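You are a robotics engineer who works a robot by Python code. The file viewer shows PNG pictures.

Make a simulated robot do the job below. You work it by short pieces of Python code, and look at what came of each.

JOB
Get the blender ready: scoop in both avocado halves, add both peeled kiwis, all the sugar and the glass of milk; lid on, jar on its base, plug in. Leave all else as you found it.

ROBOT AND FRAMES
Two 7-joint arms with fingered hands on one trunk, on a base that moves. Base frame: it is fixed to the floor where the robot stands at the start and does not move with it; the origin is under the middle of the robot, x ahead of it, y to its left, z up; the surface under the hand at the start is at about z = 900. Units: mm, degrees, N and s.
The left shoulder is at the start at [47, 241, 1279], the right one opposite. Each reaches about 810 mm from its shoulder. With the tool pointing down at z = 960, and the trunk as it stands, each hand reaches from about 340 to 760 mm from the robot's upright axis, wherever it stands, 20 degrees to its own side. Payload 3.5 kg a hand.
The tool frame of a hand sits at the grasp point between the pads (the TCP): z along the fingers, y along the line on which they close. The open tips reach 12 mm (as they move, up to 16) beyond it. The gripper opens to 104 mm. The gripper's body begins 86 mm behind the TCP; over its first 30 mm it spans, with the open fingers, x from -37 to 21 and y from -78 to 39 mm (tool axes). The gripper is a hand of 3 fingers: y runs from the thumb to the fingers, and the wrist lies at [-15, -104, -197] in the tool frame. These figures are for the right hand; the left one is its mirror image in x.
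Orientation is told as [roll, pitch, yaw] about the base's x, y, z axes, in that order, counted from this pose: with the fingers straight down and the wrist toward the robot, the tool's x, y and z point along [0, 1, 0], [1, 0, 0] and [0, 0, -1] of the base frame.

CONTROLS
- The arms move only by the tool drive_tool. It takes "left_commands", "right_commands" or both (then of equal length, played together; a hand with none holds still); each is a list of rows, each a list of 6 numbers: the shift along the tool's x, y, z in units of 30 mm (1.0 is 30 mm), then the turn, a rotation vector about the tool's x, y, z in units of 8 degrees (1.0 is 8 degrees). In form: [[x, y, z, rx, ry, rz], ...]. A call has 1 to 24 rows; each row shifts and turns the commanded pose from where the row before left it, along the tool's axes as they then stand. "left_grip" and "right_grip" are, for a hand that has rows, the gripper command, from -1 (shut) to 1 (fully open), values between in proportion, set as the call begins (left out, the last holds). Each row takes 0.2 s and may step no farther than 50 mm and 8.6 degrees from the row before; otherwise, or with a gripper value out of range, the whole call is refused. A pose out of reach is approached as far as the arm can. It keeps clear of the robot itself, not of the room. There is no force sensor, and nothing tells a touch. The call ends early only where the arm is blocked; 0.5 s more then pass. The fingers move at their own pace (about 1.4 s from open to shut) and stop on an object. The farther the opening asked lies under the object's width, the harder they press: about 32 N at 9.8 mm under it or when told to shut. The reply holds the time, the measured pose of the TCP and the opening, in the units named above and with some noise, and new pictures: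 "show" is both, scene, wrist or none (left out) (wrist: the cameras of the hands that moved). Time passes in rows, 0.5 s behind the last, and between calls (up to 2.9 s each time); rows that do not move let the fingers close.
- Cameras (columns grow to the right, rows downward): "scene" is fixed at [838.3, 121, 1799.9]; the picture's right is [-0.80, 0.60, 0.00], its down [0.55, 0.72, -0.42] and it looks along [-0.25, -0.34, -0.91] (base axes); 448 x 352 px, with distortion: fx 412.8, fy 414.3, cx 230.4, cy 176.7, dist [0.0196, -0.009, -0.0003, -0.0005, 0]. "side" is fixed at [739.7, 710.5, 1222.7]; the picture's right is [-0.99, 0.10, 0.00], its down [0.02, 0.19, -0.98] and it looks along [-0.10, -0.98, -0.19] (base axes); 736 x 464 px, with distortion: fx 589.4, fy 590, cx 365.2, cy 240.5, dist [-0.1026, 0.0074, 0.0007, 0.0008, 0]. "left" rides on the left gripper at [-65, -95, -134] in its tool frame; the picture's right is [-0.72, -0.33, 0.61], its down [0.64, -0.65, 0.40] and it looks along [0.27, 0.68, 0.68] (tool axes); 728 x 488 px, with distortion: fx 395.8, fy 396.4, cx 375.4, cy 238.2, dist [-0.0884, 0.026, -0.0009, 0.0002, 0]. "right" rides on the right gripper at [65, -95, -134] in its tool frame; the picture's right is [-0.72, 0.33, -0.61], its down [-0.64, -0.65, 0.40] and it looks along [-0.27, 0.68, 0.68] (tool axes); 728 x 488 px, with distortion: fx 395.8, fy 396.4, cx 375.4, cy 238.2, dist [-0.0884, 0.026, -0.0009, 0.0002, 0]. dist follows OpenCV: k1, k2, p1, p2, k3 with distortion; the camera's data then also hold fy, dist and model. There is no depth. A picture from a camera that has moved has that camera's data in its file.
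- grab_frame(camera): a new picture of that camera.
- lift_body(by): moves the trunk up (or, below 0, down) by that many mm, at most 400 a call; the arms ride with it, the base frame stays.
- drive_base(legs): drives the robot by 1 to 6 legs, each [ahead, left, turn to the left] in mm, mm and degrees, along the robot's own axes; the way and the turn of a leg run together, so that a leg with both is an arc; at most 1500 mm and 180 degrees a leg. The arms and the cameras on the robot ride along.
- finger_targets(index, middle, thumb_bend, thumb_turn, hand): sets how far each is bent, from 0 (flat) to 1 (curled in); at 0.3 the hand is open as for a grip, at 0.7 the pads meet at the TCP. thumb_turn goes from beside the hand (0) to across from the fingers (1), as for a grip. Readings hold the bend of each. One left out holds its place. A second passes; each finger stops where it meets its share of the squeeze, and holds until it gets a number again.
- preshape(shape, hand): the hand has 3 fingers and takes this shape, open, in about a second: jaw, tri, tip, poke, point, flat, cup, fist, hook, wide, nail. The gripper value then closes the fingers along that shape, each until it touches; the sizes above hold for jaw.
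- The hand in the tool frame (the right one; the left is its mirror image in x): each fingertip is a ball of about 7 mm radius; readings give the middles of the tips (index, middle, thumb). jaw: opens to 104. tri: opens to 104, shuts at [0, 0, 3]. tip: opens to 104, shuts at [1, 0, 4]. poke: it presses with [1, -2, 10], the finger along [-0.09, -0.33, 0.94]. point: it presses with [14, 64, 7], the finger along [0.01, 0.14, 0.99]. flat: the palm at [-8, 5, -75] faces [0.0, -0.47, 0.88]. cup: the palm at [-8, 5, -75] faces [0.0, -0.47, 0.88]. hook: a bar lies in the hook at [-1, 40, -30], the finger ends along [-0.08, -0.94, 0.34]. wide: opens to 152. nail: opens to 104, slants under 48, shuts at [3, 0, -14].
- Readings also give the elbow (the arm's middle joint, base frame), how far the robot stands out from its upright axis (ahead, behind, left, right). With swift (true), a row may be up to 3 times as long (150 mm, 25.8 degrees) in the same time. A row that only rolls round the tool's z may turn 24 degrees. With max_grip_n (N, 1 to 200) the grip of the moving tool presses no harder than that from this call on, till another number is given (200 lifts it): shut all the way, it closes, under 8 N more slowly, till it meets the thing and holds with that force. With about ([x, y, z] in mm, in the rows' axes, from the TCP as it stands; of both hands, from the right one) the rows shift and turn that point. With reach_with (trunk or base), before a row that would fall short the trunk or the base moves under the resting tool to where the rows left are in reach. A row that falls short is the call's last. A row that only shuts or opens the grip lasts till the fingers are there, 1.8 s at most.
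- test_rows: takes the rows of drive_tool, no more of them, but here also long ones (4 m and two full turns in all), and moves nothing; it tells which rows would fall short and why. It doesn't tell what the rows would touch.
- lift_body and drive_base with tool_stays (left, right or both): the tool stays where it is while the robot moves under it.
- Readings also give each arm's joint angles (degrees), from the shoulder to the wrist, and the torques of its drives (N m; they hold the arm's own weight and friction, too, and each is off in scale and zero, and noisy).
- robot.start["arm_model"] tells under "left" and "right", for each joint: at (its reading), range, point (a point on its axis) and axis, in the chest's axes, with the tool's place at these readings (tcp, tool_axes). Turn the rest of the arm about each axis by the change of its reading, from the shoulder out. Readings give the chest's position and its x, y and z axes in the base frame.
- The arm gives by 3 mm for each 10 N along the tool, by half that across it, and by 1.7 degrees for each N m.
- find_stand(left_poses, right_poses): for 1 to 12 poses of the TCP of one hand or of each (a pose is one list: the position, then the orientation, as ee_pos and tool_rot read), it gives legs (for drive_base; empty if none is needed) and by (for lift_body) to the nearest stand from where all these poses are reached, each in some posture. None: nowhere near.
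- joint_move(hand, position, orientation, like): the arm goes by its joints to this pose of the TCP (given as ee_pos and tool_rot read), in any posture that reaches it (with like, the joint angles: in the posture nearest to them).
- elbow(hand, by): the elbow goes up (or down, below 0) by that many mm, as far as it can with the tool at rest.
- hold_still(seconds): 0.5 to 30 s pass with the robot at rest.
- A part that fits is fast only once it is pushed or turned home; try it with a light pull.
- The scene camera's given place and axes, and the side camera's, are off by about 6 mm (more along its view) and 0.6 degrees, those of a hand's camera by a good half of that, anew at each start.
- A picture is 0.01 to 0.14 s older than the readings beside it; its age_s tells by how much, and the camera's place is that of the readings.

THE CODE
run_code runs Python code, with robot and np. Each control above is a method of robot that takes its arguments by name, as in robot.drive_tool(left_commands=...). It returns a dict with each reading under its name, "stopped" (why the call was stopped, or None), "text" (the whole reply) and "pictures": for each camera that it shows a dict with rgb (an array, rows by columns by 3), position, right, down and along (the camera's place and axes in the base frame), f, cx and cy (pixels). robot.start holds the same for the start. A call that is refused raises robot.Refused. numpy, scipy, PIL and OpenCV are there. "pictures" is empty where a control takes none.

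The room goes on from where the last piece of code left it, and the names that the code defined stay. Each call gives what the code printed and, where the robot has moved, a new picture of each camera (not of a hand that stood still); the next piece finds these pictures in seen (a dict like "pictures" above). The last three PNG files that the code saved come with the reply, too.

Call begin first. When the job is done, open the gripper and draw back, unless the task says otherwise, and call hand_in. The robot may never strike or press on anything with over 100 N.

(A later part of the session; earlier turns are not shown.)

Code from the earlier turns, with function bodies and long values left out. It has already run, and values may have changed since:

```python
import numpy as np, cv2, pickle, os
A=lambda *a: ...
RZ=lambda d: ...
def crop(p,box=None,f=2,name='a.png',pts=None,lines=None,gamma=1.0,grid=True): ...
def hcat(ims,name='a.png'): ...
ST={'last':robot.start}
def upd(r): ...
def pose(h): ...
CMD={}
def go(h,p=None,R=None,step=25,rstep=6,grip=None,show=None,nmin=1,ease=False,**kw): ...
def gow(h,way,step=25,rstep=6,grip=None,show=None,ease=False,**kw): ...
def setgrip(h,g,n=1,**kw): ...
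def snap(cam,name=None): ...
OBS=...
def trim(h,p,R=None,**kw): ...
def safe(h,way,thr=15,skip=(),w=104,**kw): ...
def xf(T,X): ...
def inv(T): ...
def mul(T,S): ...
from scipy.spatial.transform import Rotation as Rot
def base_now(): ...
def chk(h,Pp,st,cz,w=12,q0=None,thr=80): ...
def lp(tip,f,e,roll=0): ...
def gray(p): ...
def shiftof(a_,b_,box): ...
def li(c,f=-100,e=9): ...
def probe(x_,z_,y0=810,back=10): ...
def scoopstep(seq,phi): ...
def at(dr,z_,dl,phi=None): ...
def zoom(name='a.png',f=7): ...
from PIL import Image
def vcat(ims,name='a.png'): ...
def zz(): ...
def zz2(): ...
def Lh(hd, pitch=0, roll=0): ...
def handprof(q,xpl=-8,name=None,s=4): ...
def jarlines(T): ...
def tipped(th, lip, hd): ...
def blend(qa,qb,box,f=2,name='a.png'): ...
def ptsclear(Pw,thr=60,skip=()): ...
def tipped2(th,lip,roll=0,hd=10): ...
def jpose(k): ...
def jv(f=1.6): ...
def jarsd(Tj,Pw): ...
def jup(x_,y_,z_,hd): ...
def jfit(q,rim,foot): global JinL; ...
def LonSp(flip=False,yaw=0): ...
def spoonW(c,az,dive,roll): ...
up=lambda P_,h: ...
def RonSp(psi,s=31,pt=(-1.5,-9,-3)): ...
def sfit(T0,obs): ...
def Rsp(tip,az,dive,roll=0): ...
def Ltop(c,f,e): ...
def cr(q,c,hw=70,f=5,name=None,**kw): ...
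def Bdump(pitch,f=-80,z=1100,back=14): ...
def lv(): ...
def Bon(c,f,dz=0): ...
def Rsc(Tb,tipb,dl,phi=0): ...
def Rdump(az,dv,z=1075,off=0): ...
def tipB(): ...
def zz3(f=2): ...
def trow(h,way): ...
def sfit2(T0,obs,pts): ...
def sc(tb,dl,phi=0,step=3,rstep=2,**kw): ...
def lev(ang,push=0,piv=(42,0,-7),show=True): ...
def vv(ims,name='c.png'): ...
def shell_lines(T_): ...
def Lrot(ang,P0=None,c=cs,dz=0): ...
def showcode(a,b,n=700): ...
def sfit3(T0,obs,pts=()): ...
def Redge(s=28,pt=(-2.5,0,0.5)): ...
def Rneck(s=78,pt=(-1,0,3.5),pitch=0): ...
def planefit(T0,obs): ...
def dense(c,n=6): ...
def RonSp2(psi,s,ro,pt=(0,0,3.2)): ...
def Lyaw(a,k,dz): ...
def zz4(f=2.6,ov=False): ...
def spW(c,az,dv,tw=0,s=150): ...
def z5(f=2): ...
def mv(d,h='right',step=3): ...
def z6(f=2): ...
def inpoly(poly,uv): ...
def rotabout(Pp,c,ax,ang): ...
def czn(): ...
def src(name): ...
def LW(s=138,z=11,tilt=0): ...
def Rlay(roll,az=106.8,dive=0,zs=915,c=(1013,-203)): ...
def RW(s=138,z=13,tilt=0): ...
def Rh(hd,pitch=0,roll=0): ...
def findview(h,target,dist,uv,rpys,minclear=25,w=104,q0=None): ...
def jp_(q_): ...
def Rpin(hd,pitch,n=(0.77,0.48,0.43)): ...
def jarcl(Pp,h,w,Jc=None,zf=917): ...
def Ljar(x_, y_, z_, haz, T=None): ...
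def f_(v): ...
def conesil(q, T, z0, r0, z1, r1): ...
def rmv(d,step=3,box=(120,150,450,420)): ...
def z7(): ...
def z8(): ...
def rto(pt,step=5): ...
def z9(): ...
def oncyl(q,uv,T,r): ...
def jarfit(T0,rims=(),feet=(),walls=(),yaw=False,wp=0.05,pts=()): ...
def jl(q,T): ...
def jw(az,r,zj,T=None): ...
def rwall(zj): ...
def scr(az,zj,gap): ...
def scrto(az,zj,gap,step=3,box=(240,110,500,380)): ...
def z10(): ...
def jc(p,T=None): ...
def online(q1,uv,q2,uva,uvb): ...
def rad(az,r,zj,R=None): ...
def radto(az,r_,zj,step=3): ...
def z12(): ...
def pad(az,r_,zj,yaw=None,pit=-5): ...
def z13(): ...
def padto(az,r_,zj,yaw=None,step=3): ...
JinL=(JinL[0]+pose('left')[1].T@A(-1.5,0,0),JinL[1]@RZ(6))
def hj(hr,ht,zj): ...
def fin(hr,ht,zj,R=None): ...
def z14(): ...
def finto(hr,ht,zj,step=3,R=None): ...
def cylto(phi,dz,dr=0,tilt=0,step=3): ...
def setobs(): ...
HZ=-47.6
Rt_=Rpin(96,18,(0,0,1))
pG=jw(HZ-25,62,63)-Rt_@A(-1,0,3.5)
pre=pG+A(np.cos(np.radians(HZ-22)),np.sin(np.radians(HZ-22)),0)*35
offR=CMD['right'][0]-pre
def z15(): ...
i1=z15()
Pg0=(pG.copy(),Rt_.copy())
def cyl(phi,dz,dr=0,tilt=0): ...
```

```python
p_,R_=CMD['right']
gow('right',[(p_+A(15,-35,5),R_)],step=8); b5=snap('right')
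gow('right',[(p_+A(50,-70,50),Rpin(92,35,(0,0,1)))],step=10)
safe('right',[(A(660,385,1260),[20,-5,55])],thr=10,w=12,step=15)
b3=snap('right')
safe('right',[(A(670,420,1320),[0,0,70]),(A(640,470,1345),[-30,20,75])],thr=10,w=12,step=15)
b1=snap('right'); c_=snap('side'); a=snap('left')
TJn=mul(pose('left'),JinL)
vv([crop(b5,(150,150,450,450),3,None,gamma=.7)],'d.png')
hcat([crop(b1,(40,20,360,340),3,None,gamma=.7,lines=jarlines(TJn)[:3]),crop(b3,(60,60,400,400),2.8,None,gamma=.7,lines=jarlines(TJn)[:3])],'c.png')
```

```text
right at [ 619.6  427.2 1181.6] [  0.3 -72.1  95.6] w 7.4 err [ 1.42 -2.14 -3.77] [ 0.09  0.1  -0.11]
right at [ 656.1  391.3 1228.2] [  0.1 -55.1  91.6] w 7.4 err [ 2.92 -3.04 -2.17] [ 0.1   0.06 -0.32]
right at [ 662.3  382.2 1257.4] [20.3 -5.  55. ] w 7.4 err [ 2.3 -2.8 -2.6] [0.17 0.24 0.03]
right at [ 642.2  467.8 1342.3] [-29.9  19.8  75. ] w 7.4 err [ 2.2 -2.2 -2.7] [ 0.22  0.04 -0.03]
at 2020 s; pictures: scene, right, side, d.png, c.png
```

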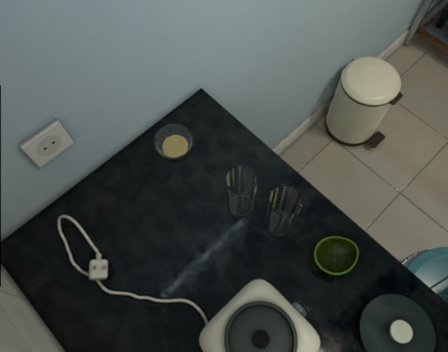

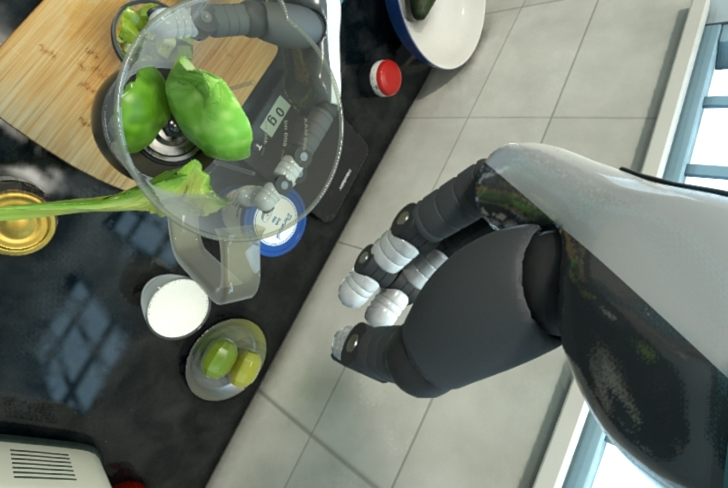

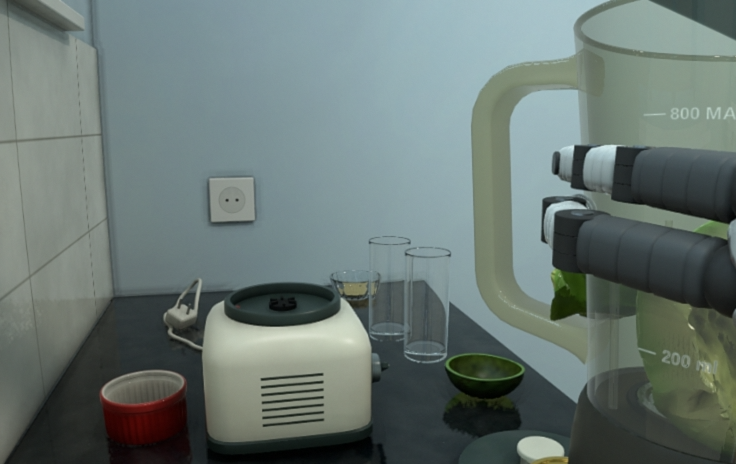

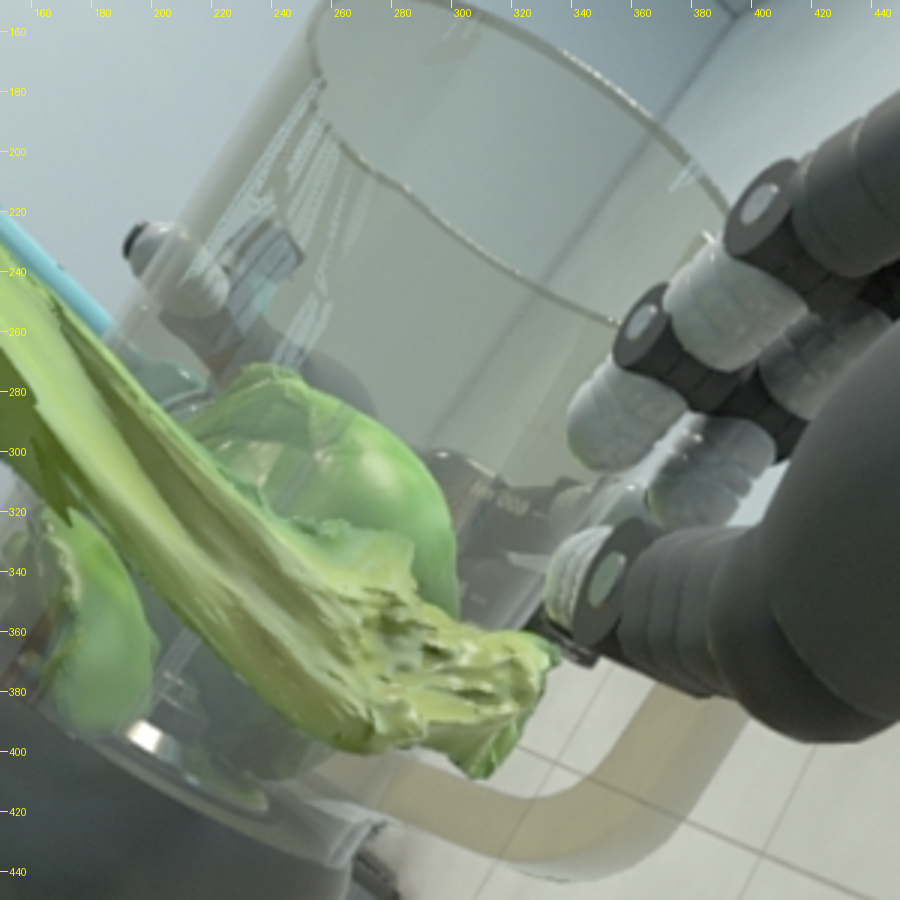

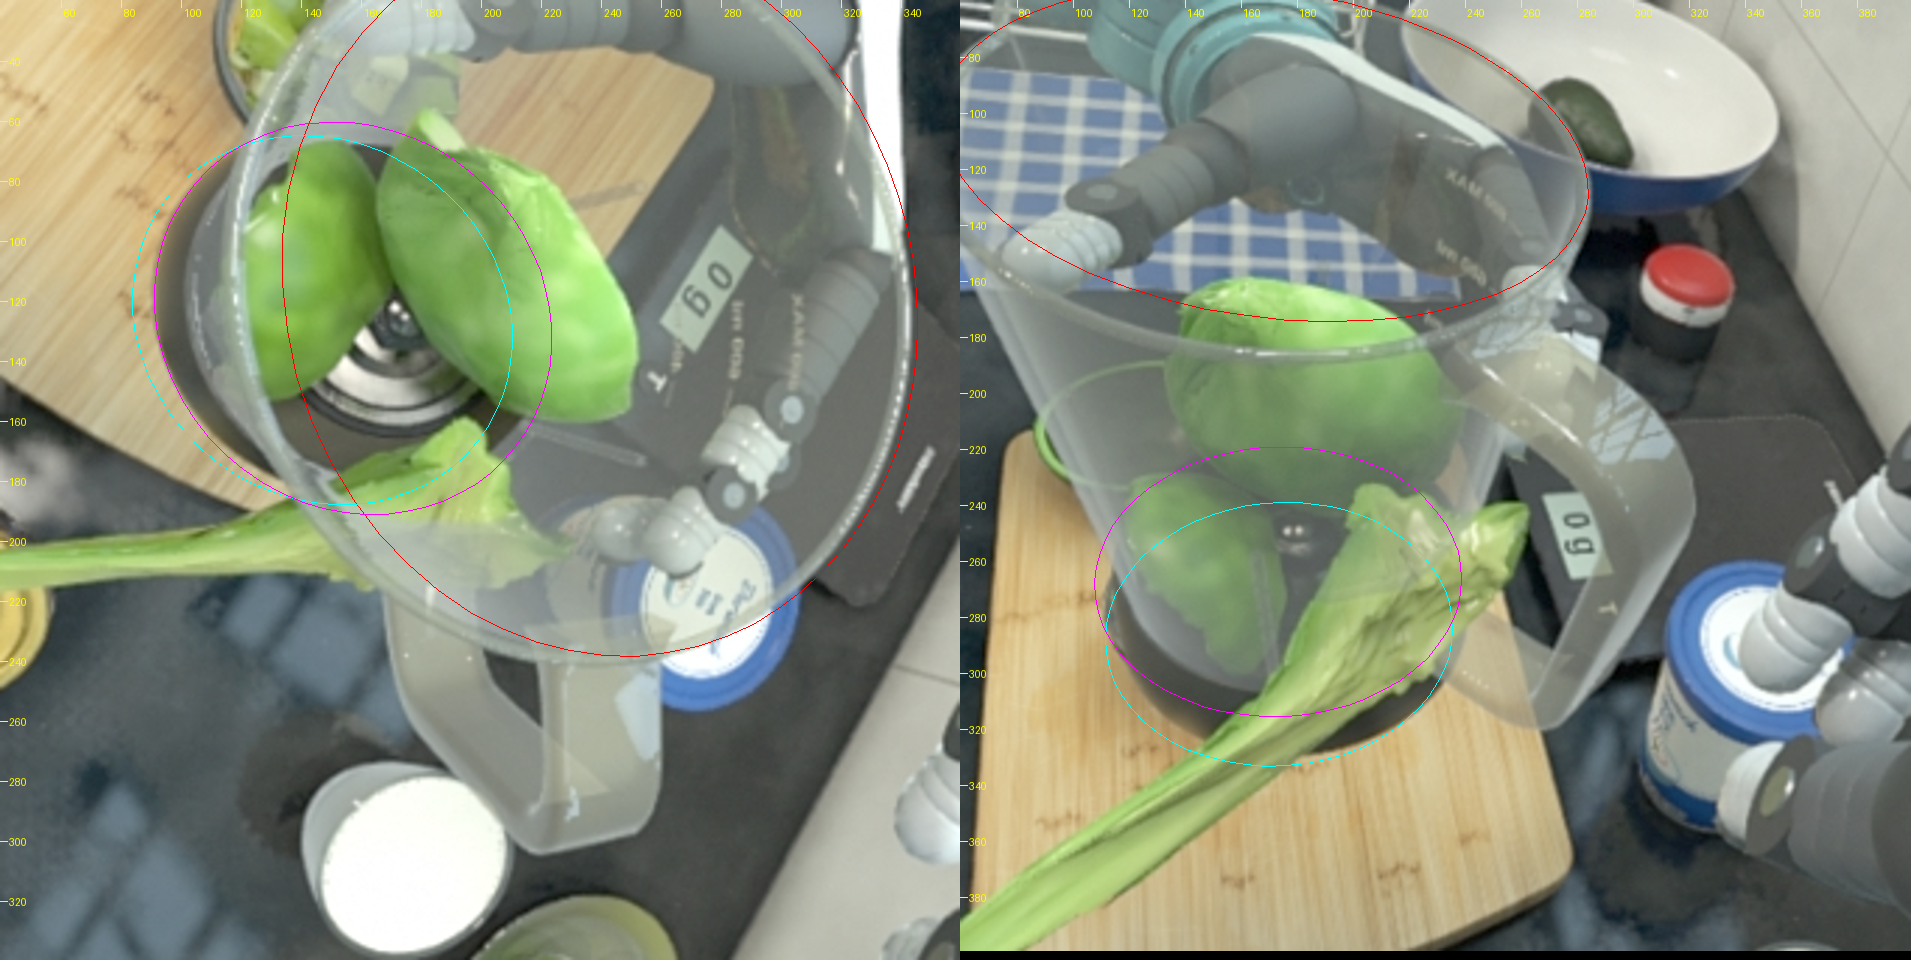

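```python
src('jarfit')
hcat([crop(b1,(70,0,360,280),3.3,None,gamma=.7),crop(b3,(40,30,330,340),3,None,gamma=.7)],'c.png')
```

```text
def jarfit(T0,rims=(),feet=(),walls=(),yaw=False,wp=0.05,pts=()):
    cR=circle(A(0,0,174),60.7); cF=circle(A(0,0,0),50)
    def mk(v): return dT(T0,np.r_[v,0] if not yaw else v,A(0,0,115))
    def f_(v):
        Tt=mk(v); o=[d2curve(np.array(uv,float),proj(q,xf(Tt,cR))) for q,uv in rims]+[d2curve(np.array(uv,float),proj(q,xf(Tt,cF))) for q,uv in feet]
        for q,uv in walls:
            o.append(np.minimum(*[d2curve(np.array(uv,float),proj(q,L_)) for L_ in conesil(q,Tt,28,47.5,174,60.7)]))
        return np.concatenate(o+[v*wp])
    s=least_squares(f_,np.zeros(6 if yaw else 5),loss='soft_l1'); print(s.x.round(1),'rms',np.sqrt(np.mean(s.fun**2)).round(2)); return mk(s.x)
at 2020 s; pictures: c.png
```

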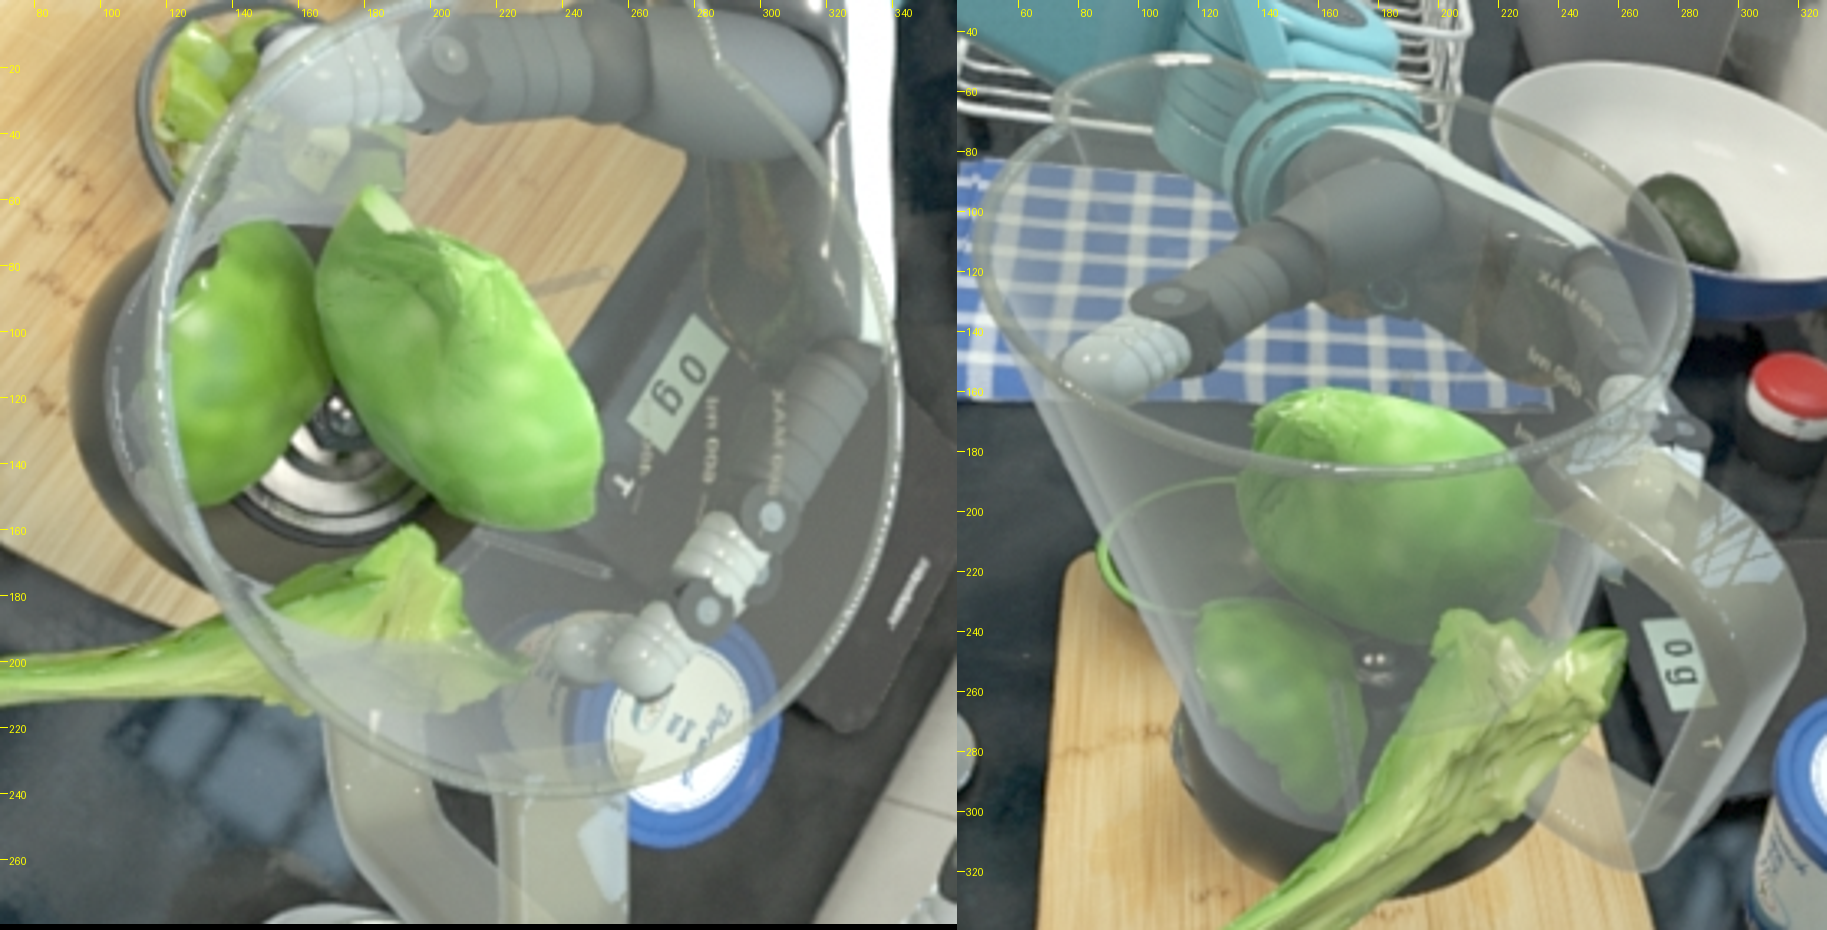

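```python
def U1(pts,box,f,ox=0,oy=0): return [((u-ox)/f+box[0]-.5,(v-oy)/f+box[1]-.5) for u,v in pts]
rims=[(b1,U1([(148,330),(165,215),(200,560),(300,700),(430,775),(570,800),(720,765),(840,640),(903,430),(880,270),(250,75),(350,12)],(70,0),3.3)),
      (b3,U1([(975,240),(1010,345),(1100,415),(1250,465),(1350,475),(1500,458),(1640,395),(1693,290),(1650,195),(1560,130)],(40,30),3,957))]
feet=[(b1,U1([(70,385),(85,310),(90,470),(130,540),(125,262)],(70,0),3.3)),(b3,U1([(1400,897),(1470,872),(1260,868),(1210,820)],(40,30),3,957))]
TJf=jarfit(TJn,rims,feet)
print(TJf[0],TJf[1][:,2])
hcat([crop(b1,(70,0,360,320),3,None,gamma=.7,lines=jarlines(TJf)),crop(b3,(40,30,330,350),3,None,gamma=.7,lines=jarlines(TJf))],'c.png')
```

```text
[-1.4 -2.   0.2  3.7 -2.2] rms 2.09
[ 588.8   532.19 1084.51] [-0.04 -0.06  1.  ]
at 2020 s; pictures: c.png
```

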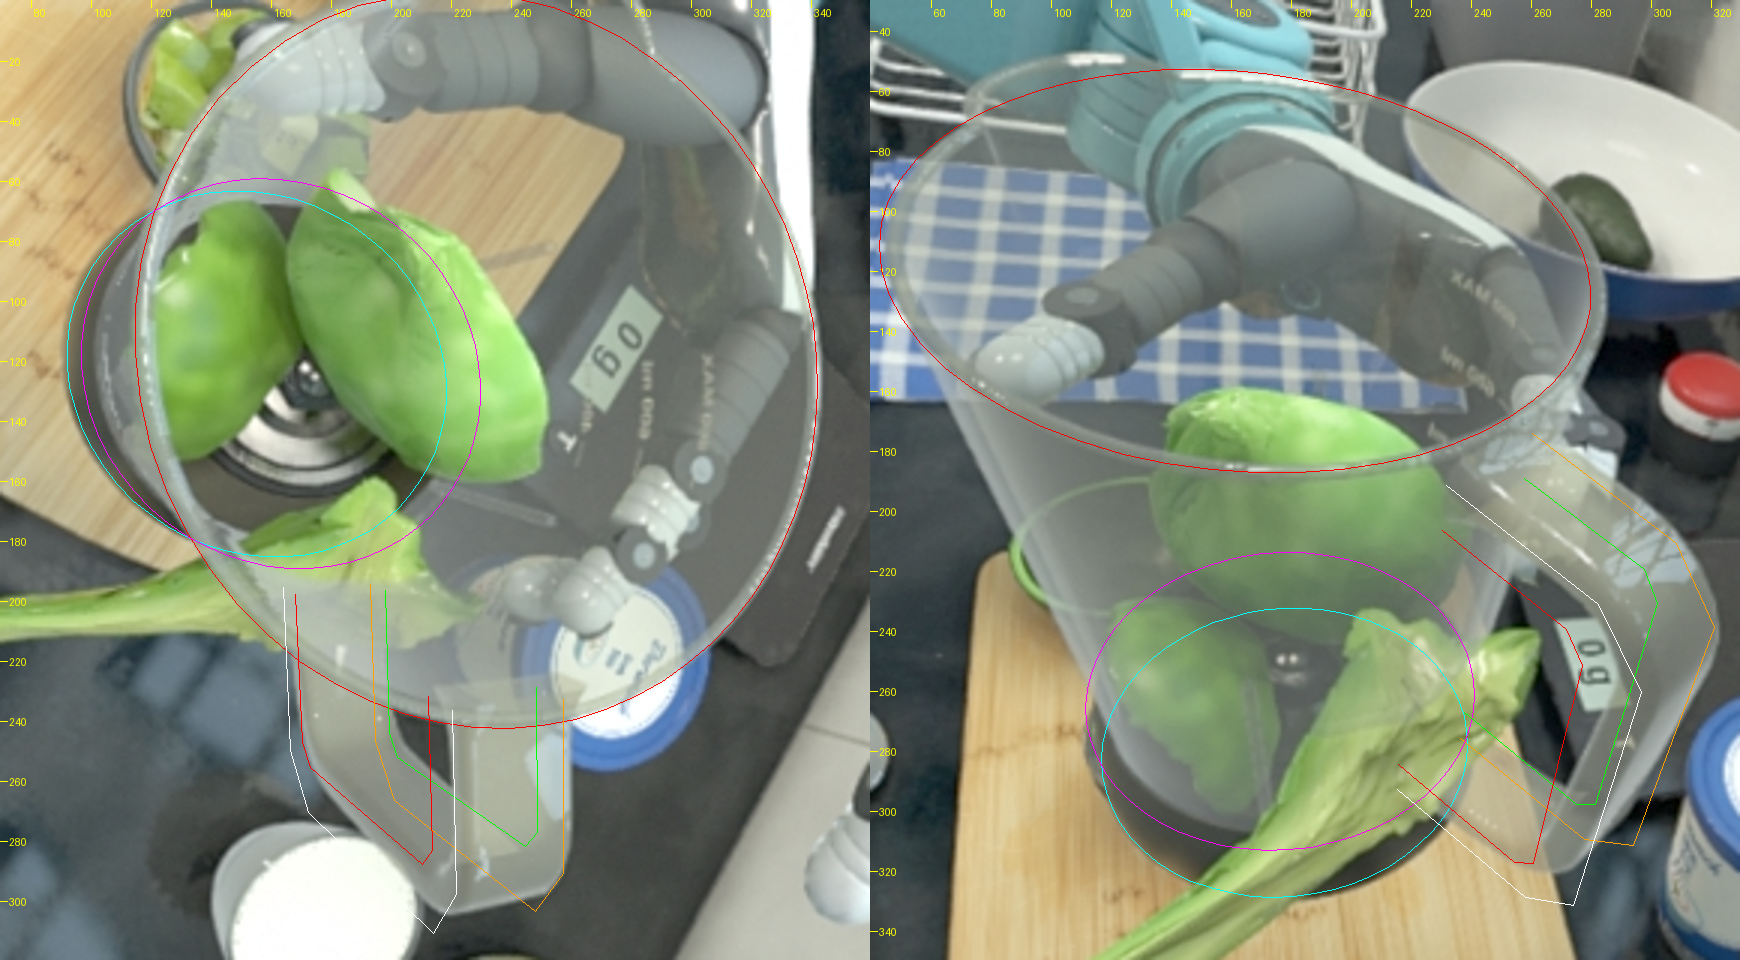

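```python
JinL=mul(inv(pose('left')),(TJf[0],TJf[1]@RZ(2))); setobs()
T0_=mul(pose('left'),JinL); e=-T0_[1][:,0]; HZ=np.degrees(np.arctan2(e[1],e[0])); print(HZ)
setgrip('right',-1,2,max_grip_n=8); upd(robot.hold_still(seconds=1)); print(ST['last']['right_fingertips'])
Rq2=Rpin(96,24,(0,0,1))
p_,R_=rad(HZ-29,85,40)
safe('right',[(A(670,420,1320),[0,0,70]),(A(660,380,1280),[0,-15,75]),(A(650,385,1180),Rpin(90,35,(0,0,1))),(p_+A(20,-20,0),R_),(p_,R_)],thr=-10,w=3,step=12)
trim('right',p_); offR=CMD['right'][0]-p_
z11=z15
vv([z15(),radto(HZ-29,rwall(40)+9,40)])
```

```text
-45.41094443812777
right at [ 642.6  467.5 1342. ] [-29.7  19.9  75.1] w 0.0 err [ 2.6 -2.5 -3. ] [ 0.17  0.25 -0.  ]
[[8.3, 3.2, 3.8], [-9.5, 4.1, 2.6], [-1.5, -4.0, 2.2]]
right at [ 611.3  441.5 1119.2] [  0.4 -65.8  95.6] w 0.0 err [ 0.95 -2.67 -2.3 ] [-0.22  0.14 -0.03]
right at [ 611.1  443.6 1120.9] [  0.3 -65.9  95.7] w 0.0 err [ 1.71 -3.24 -2.9 ] [-0.11  0.11 -0.03]
right at [ 602.3  467.9 1121.5] [  0.6 -66.   95.3] w 0.0 err [ 0.44 -5.66 -3.59] [-0.02  0.24 -0.15]
   R [12.26, 1.74, 1.61, 5.05, 1.01, -0.05, 0.15] L [18.66, -3.29, 7.41, 3.02, 1.46, 0.46, 0.08] dev [-0.5 -3.  -1.3] [[8.8, 2.2, 4.1], [-8.8, 2.2, 3.3], [0.1, -3.8, 2.8]]
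at 2031 s; pictures: scene, right, side, c.png
```

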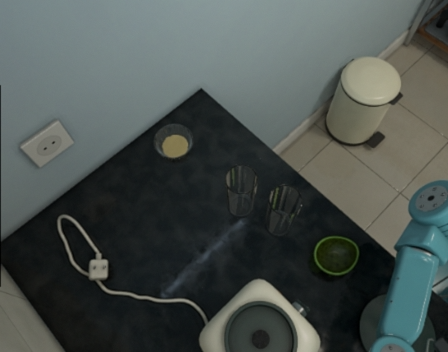

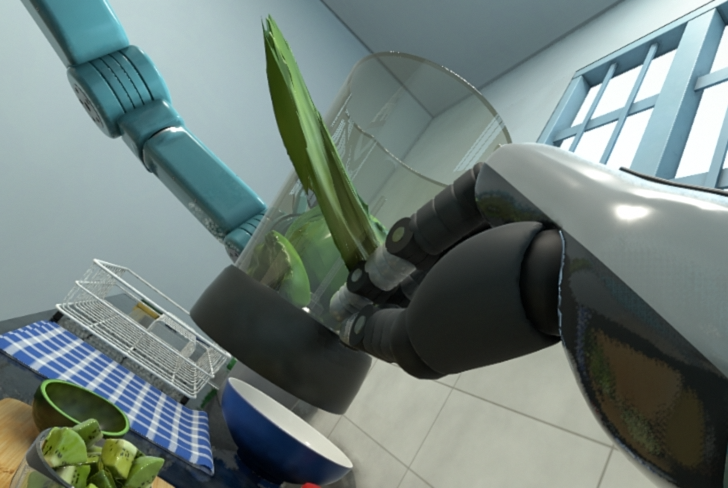

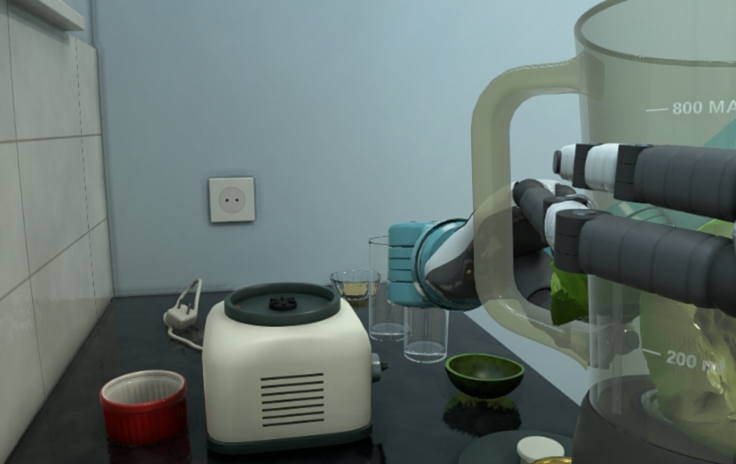

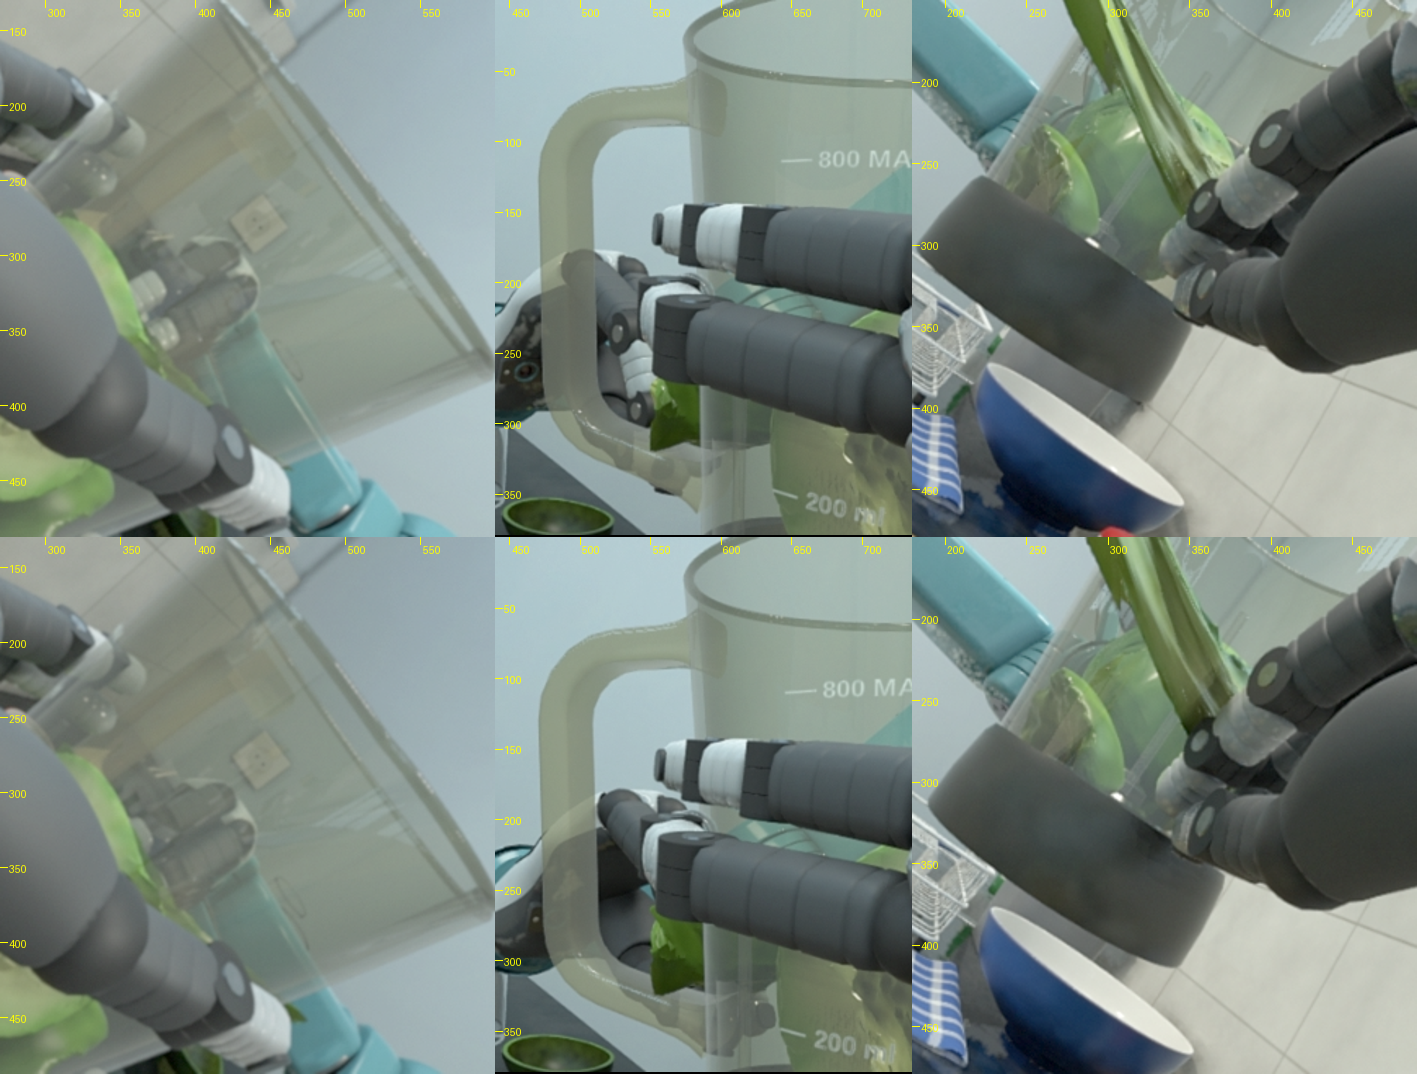

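```python
vv([radto(HZ-29,rwall(z_)+11,z_) for z_ in (52,64,76)])
```

```text
right at [ 604.7  467.6 1132.8] [  0.4 -66.   95.4] w 0.0 err [ 1.61 -4.34 -4.11] [-0.02  0.16 -0.23]
   R [12.68, 3.14, 2.18, 5.77, 1.15, 0.26, 0.14] L [17.1, -4.05, 7.35, 3.22, 1.34, 0.59, -0.03] dev [ 0.7 -1.7 -1.8] [[8.7, 0.8, 3.0], [-8.8, 2.2, 3.3], [0.1, -3.8, 2.8]]
right at [ 605.6  467.1 1143.6] [  0.5 -65.9  95.4] w 0.0 err [ 1.99 -3.37 -5.72] [-0.12  0.19 -0.14]
   R [13.09, 1.96, 2.18, 5.3, 1.35, 0.27, 0.01] L [16.82, -4.28, 6.76, 2.93, 1.08, 0.59, -0.04] dev [ 1.  -0.7 -3.4] [[8.7, 0.8, 3.0], [-8.8, 2.2, 3.3], [0.6, -4.2, 2.9]]
right at [ 605.3  464.6 1158.4] [  0.4 -65.9  95.5] w 0.0 err [ 2.01 -3.03 -4.92] [-0.12  0.15 -0.13]
   R [12.84, 3.19, 2.87, 4.91, 1.33, 0.34, 0.12] L [17.04, -4.11, 6.81, 2.99, 1.15, 0.63, -0.01] dev [ 1.1 -0.4 -2.6] [[8.7, 0.8, 3.0], [-8.8, 2.2, 3.3], [0.6, -4.2, 2.9]]
at 2035 s; pictures: scene, right, side, c.png
```

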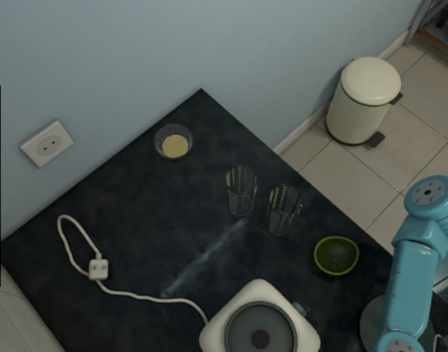

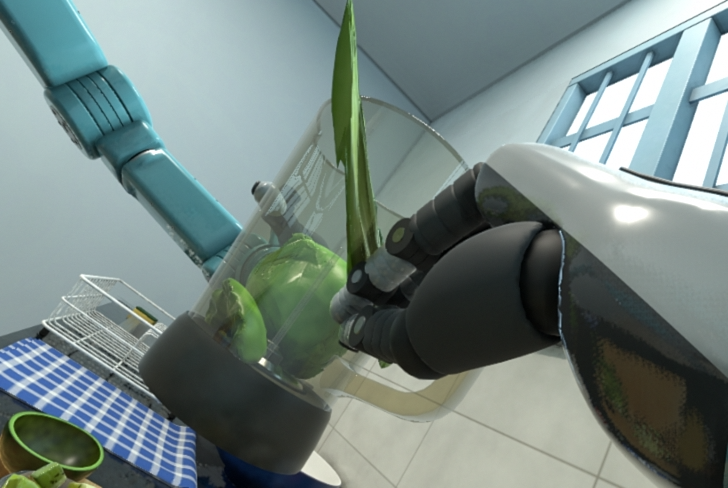

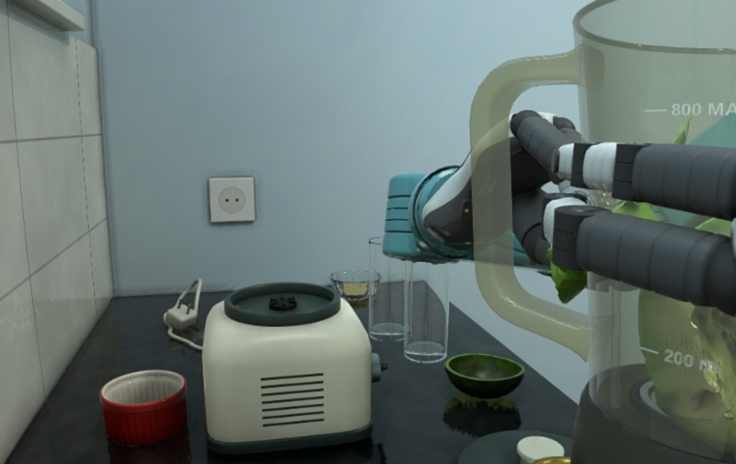

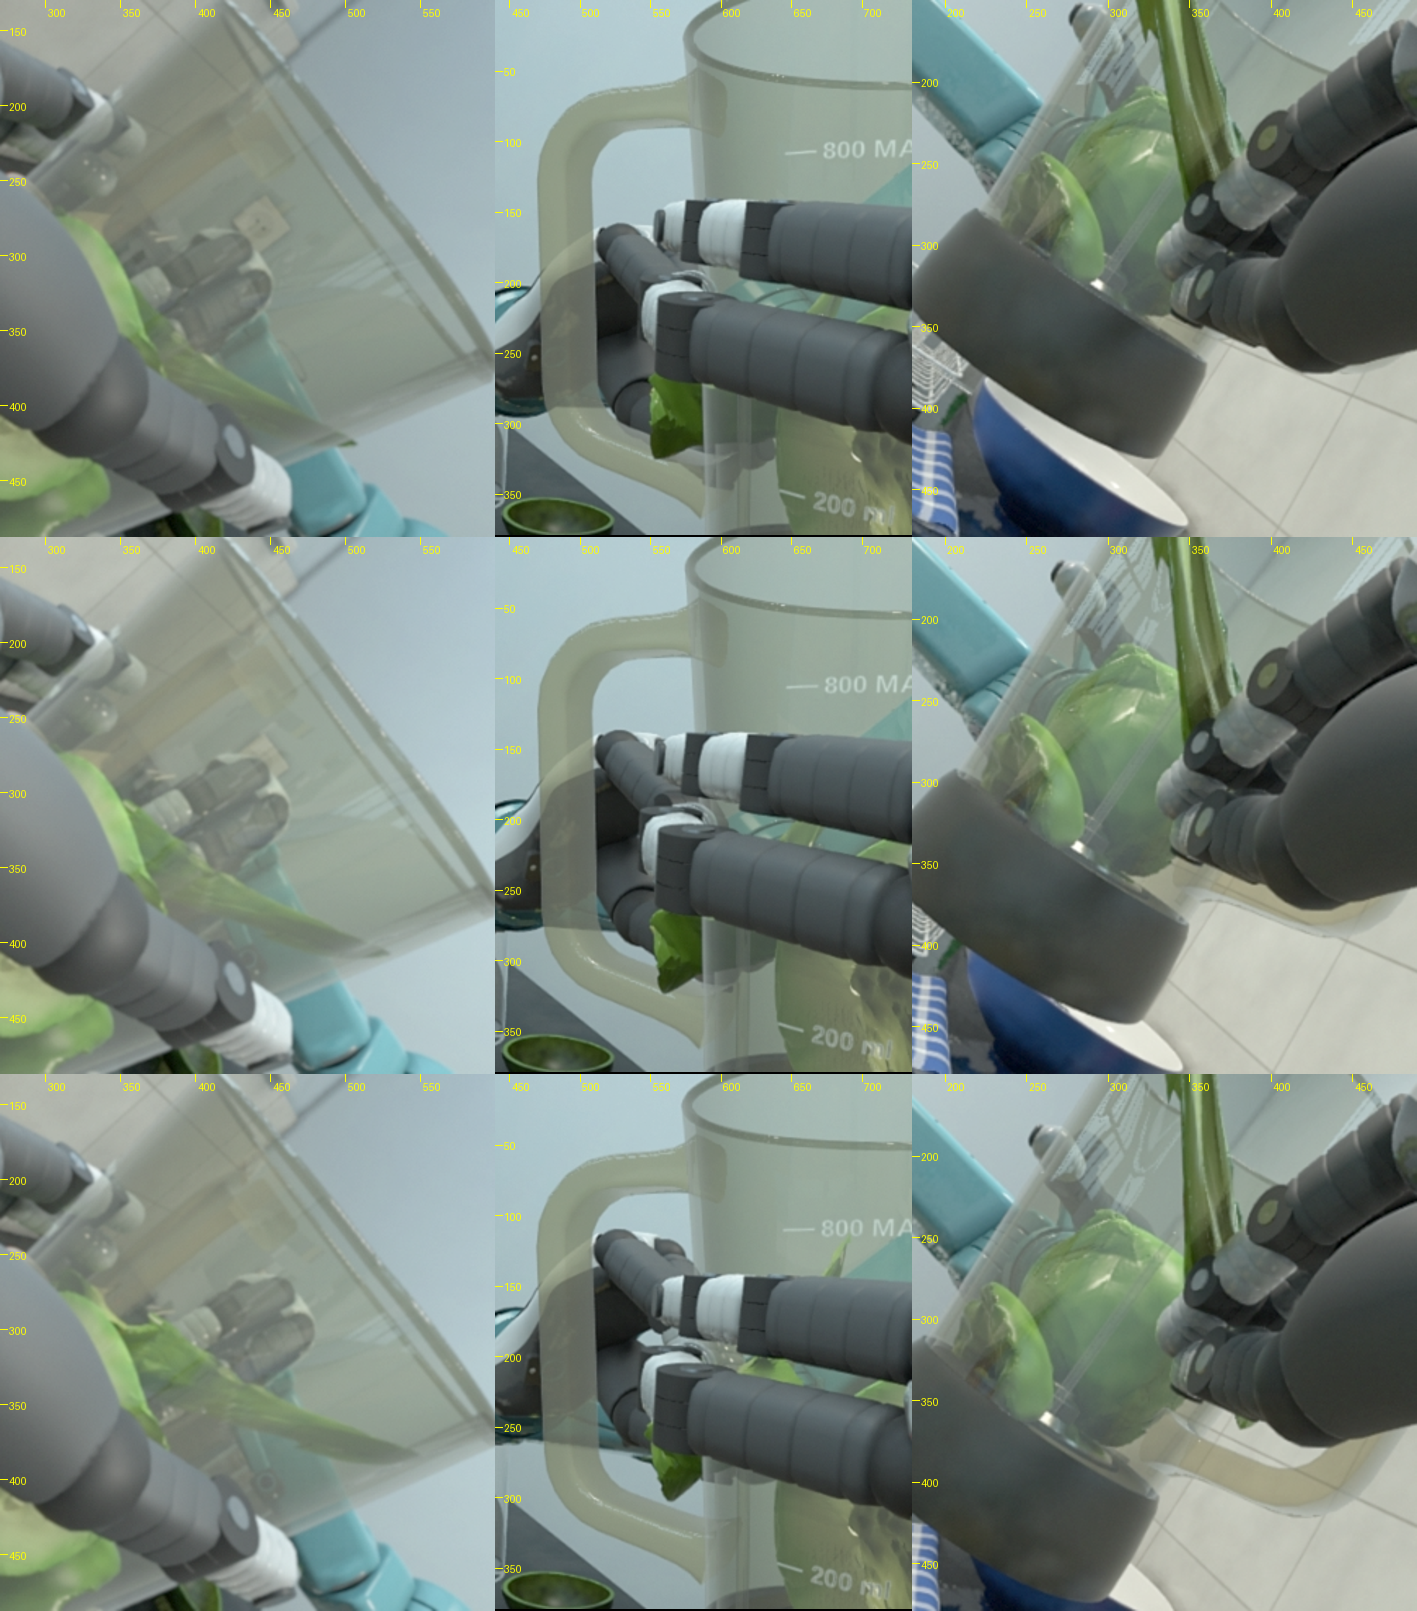

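```python
vv([radto(HZ-28,rwall(z_)+11,z_) for z_ in (90,104,116)])
```

```text
right at [ 605.5  462.4 1171.3] [  0.5 -65.9  95.5] w 0.0 err [ 1.8  -4.24 -4.78] [-0.12  0.19 -0.04]
   R [12.47, 2.79, 3.12, 5.11, 1.28, 0.54, 0.13] L [16.78, -4.03, 6.92, 3.4, 1.03, 0.69, -0.06] dev [ 0.8 -1.6 -2.5] [[8.7, 0.8, 3.0], [-8.8, 2.2, 3.3], [0.6, -4.2, 2.9]]
right at [ 605.6  459.9 1184.3] [  0.6 -66.   95.4] w 0.0 err [ 1.85 -4.69 -6.05] [-0.02  0.24 -0.05]
   R [12.64, 3.14, 2.75, 5.33, 1.27, 0.36, 0.12] L [16.9, -4.2, 6.61, 2.79, 1.02, 0.58, -0.1] dev [ 0.9 -2.  -3.7] [[8.7, 0.8, 3.0], [-8.8, 2.2, 3.3], [0.6, -4.2, 2.9]]
right at [ 605.8  459.8 1196.1] [  0.6 -65.9  95.3] w 0.0 err [ 2.59 -2.87 -6.27] [-0.12  0.23 -0.15]
   R [12.75, 3.29, 2.8, 5.43, 1.32, 0.39, 0.18] L [17.22, -4.0, 6.67, 2.71, 1.01, 0.41, -0.06] dev [ 1.6 -0.2 -4. ] [[8.7, 0.8, 3.0], [-9.3, 0.3, 3.0], [0.6, -4.2, 2.9]]
at 2039 s; pictures: scene, right, side, c.png
```

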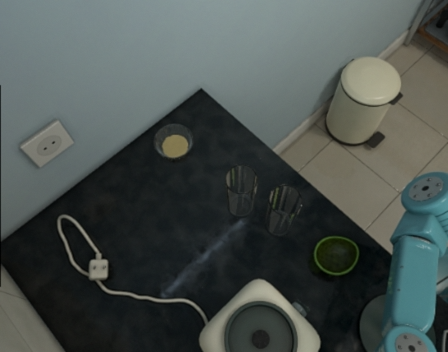

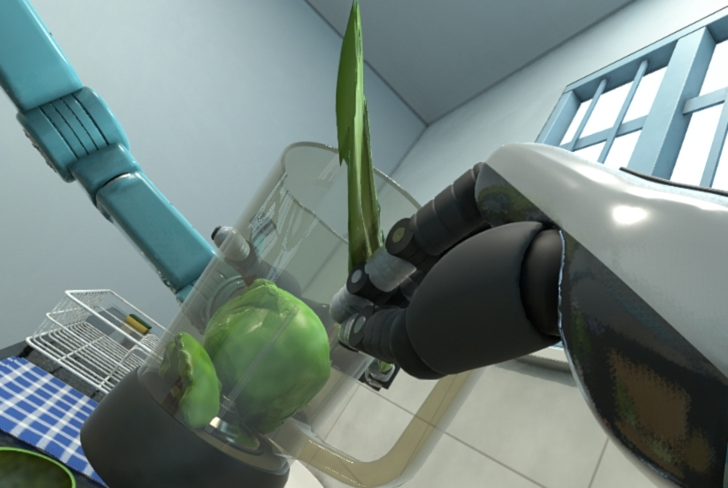

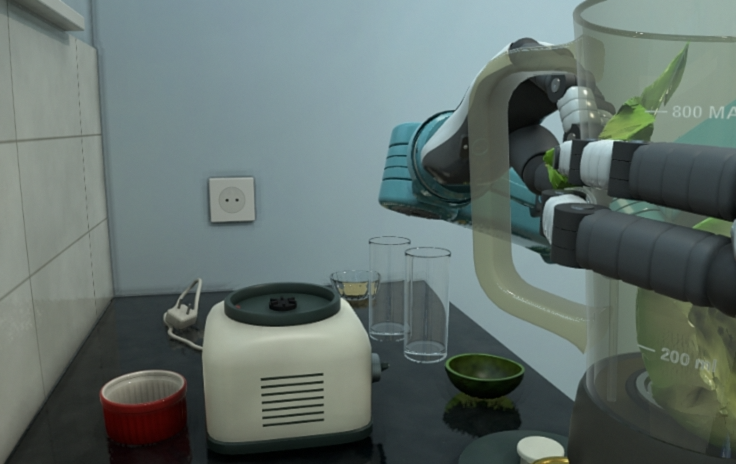

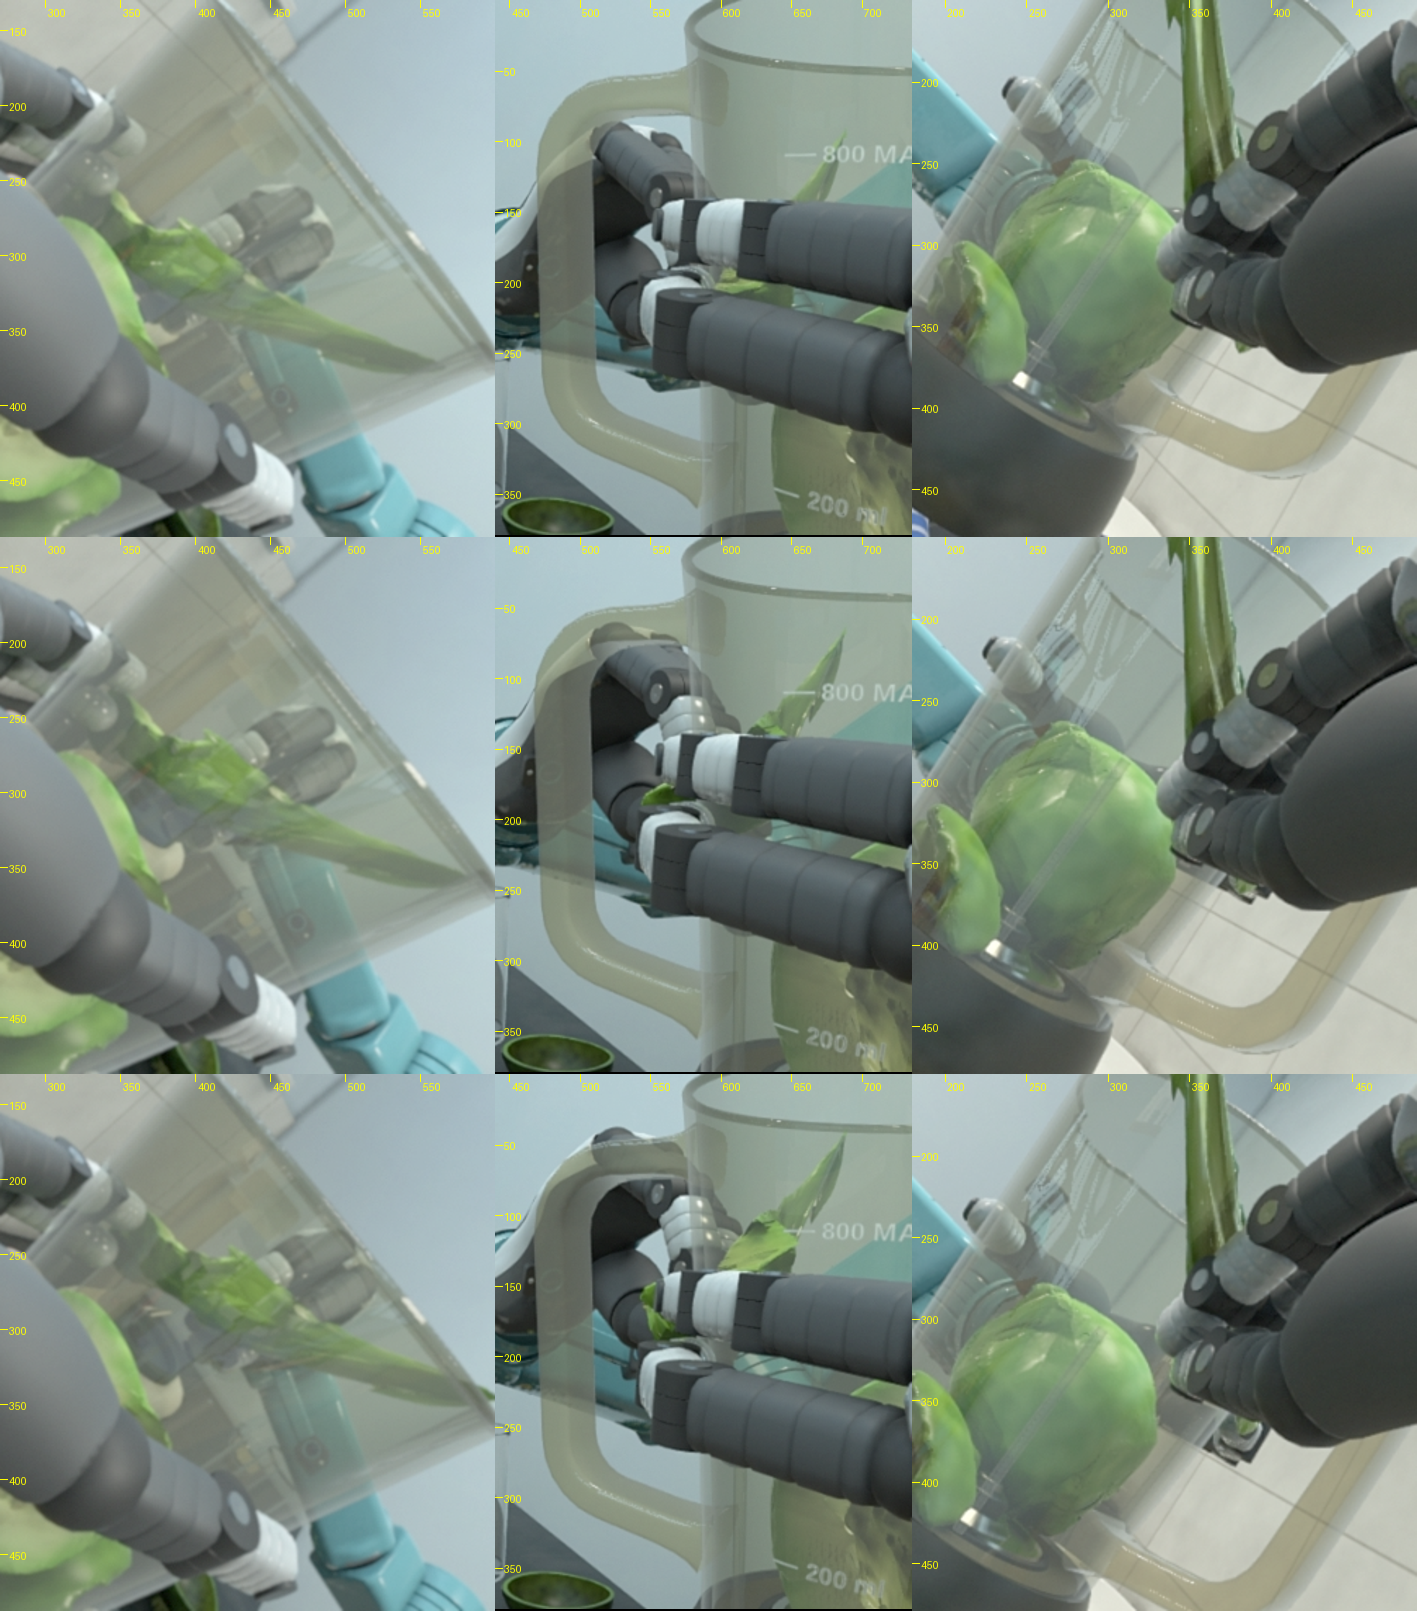

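```python
def radto2(daz,r_,zj,step=3,hd0=96,pit=24):
    R=Rpin(hd0+(daz+28),pit,(0,0,1)); p,R=rad(HZ+daz,r_,zj,R); go('right',p+offR,R,step=step,rstep=2.5); r=ST['last']
    print('   R',r['right_joint torques'],'L',r['left_joint torques'],'dev',(pose('right')[0]-p).round(1))
    return z15()
vv([radto2(-36,rwall(120)+9.5,120),radto2(-44,rwall(123)+9.5,123)])
```

```text
right at [ 595.6  457.1 1200.3] [  0.4 -66.2  87.3] w 0.0 err [ 2.52 -4.31 -5.72] [ 0.21  0.15 -0.33]
   R [10.43, 4.06, 2.74, 6.65, 1.39, -0.33, 0.3] L [18.02, -3.41, 6.81, 1.3, 1.08, -0.38, -0.04] dev [ 1.6 -1.6 -3.4]
right at [ 585.1  455.7 1204.5] [  1.3 -66.1  78.7] w 0.0 err [ 4.17 -4.92 -5.04] [ 0.2   0.5  -0.11]
   R [9.03, 4.16, 2.29, 6.36, 1.0, -0.46, 0.26] L [18.29, -3.75, 7.09, 1.83, 1.26, -0.38, 0.02] dev [ 3.2 -2.3 -2.7]
at 2042 s; pictures: scene, right, side, c.png
```

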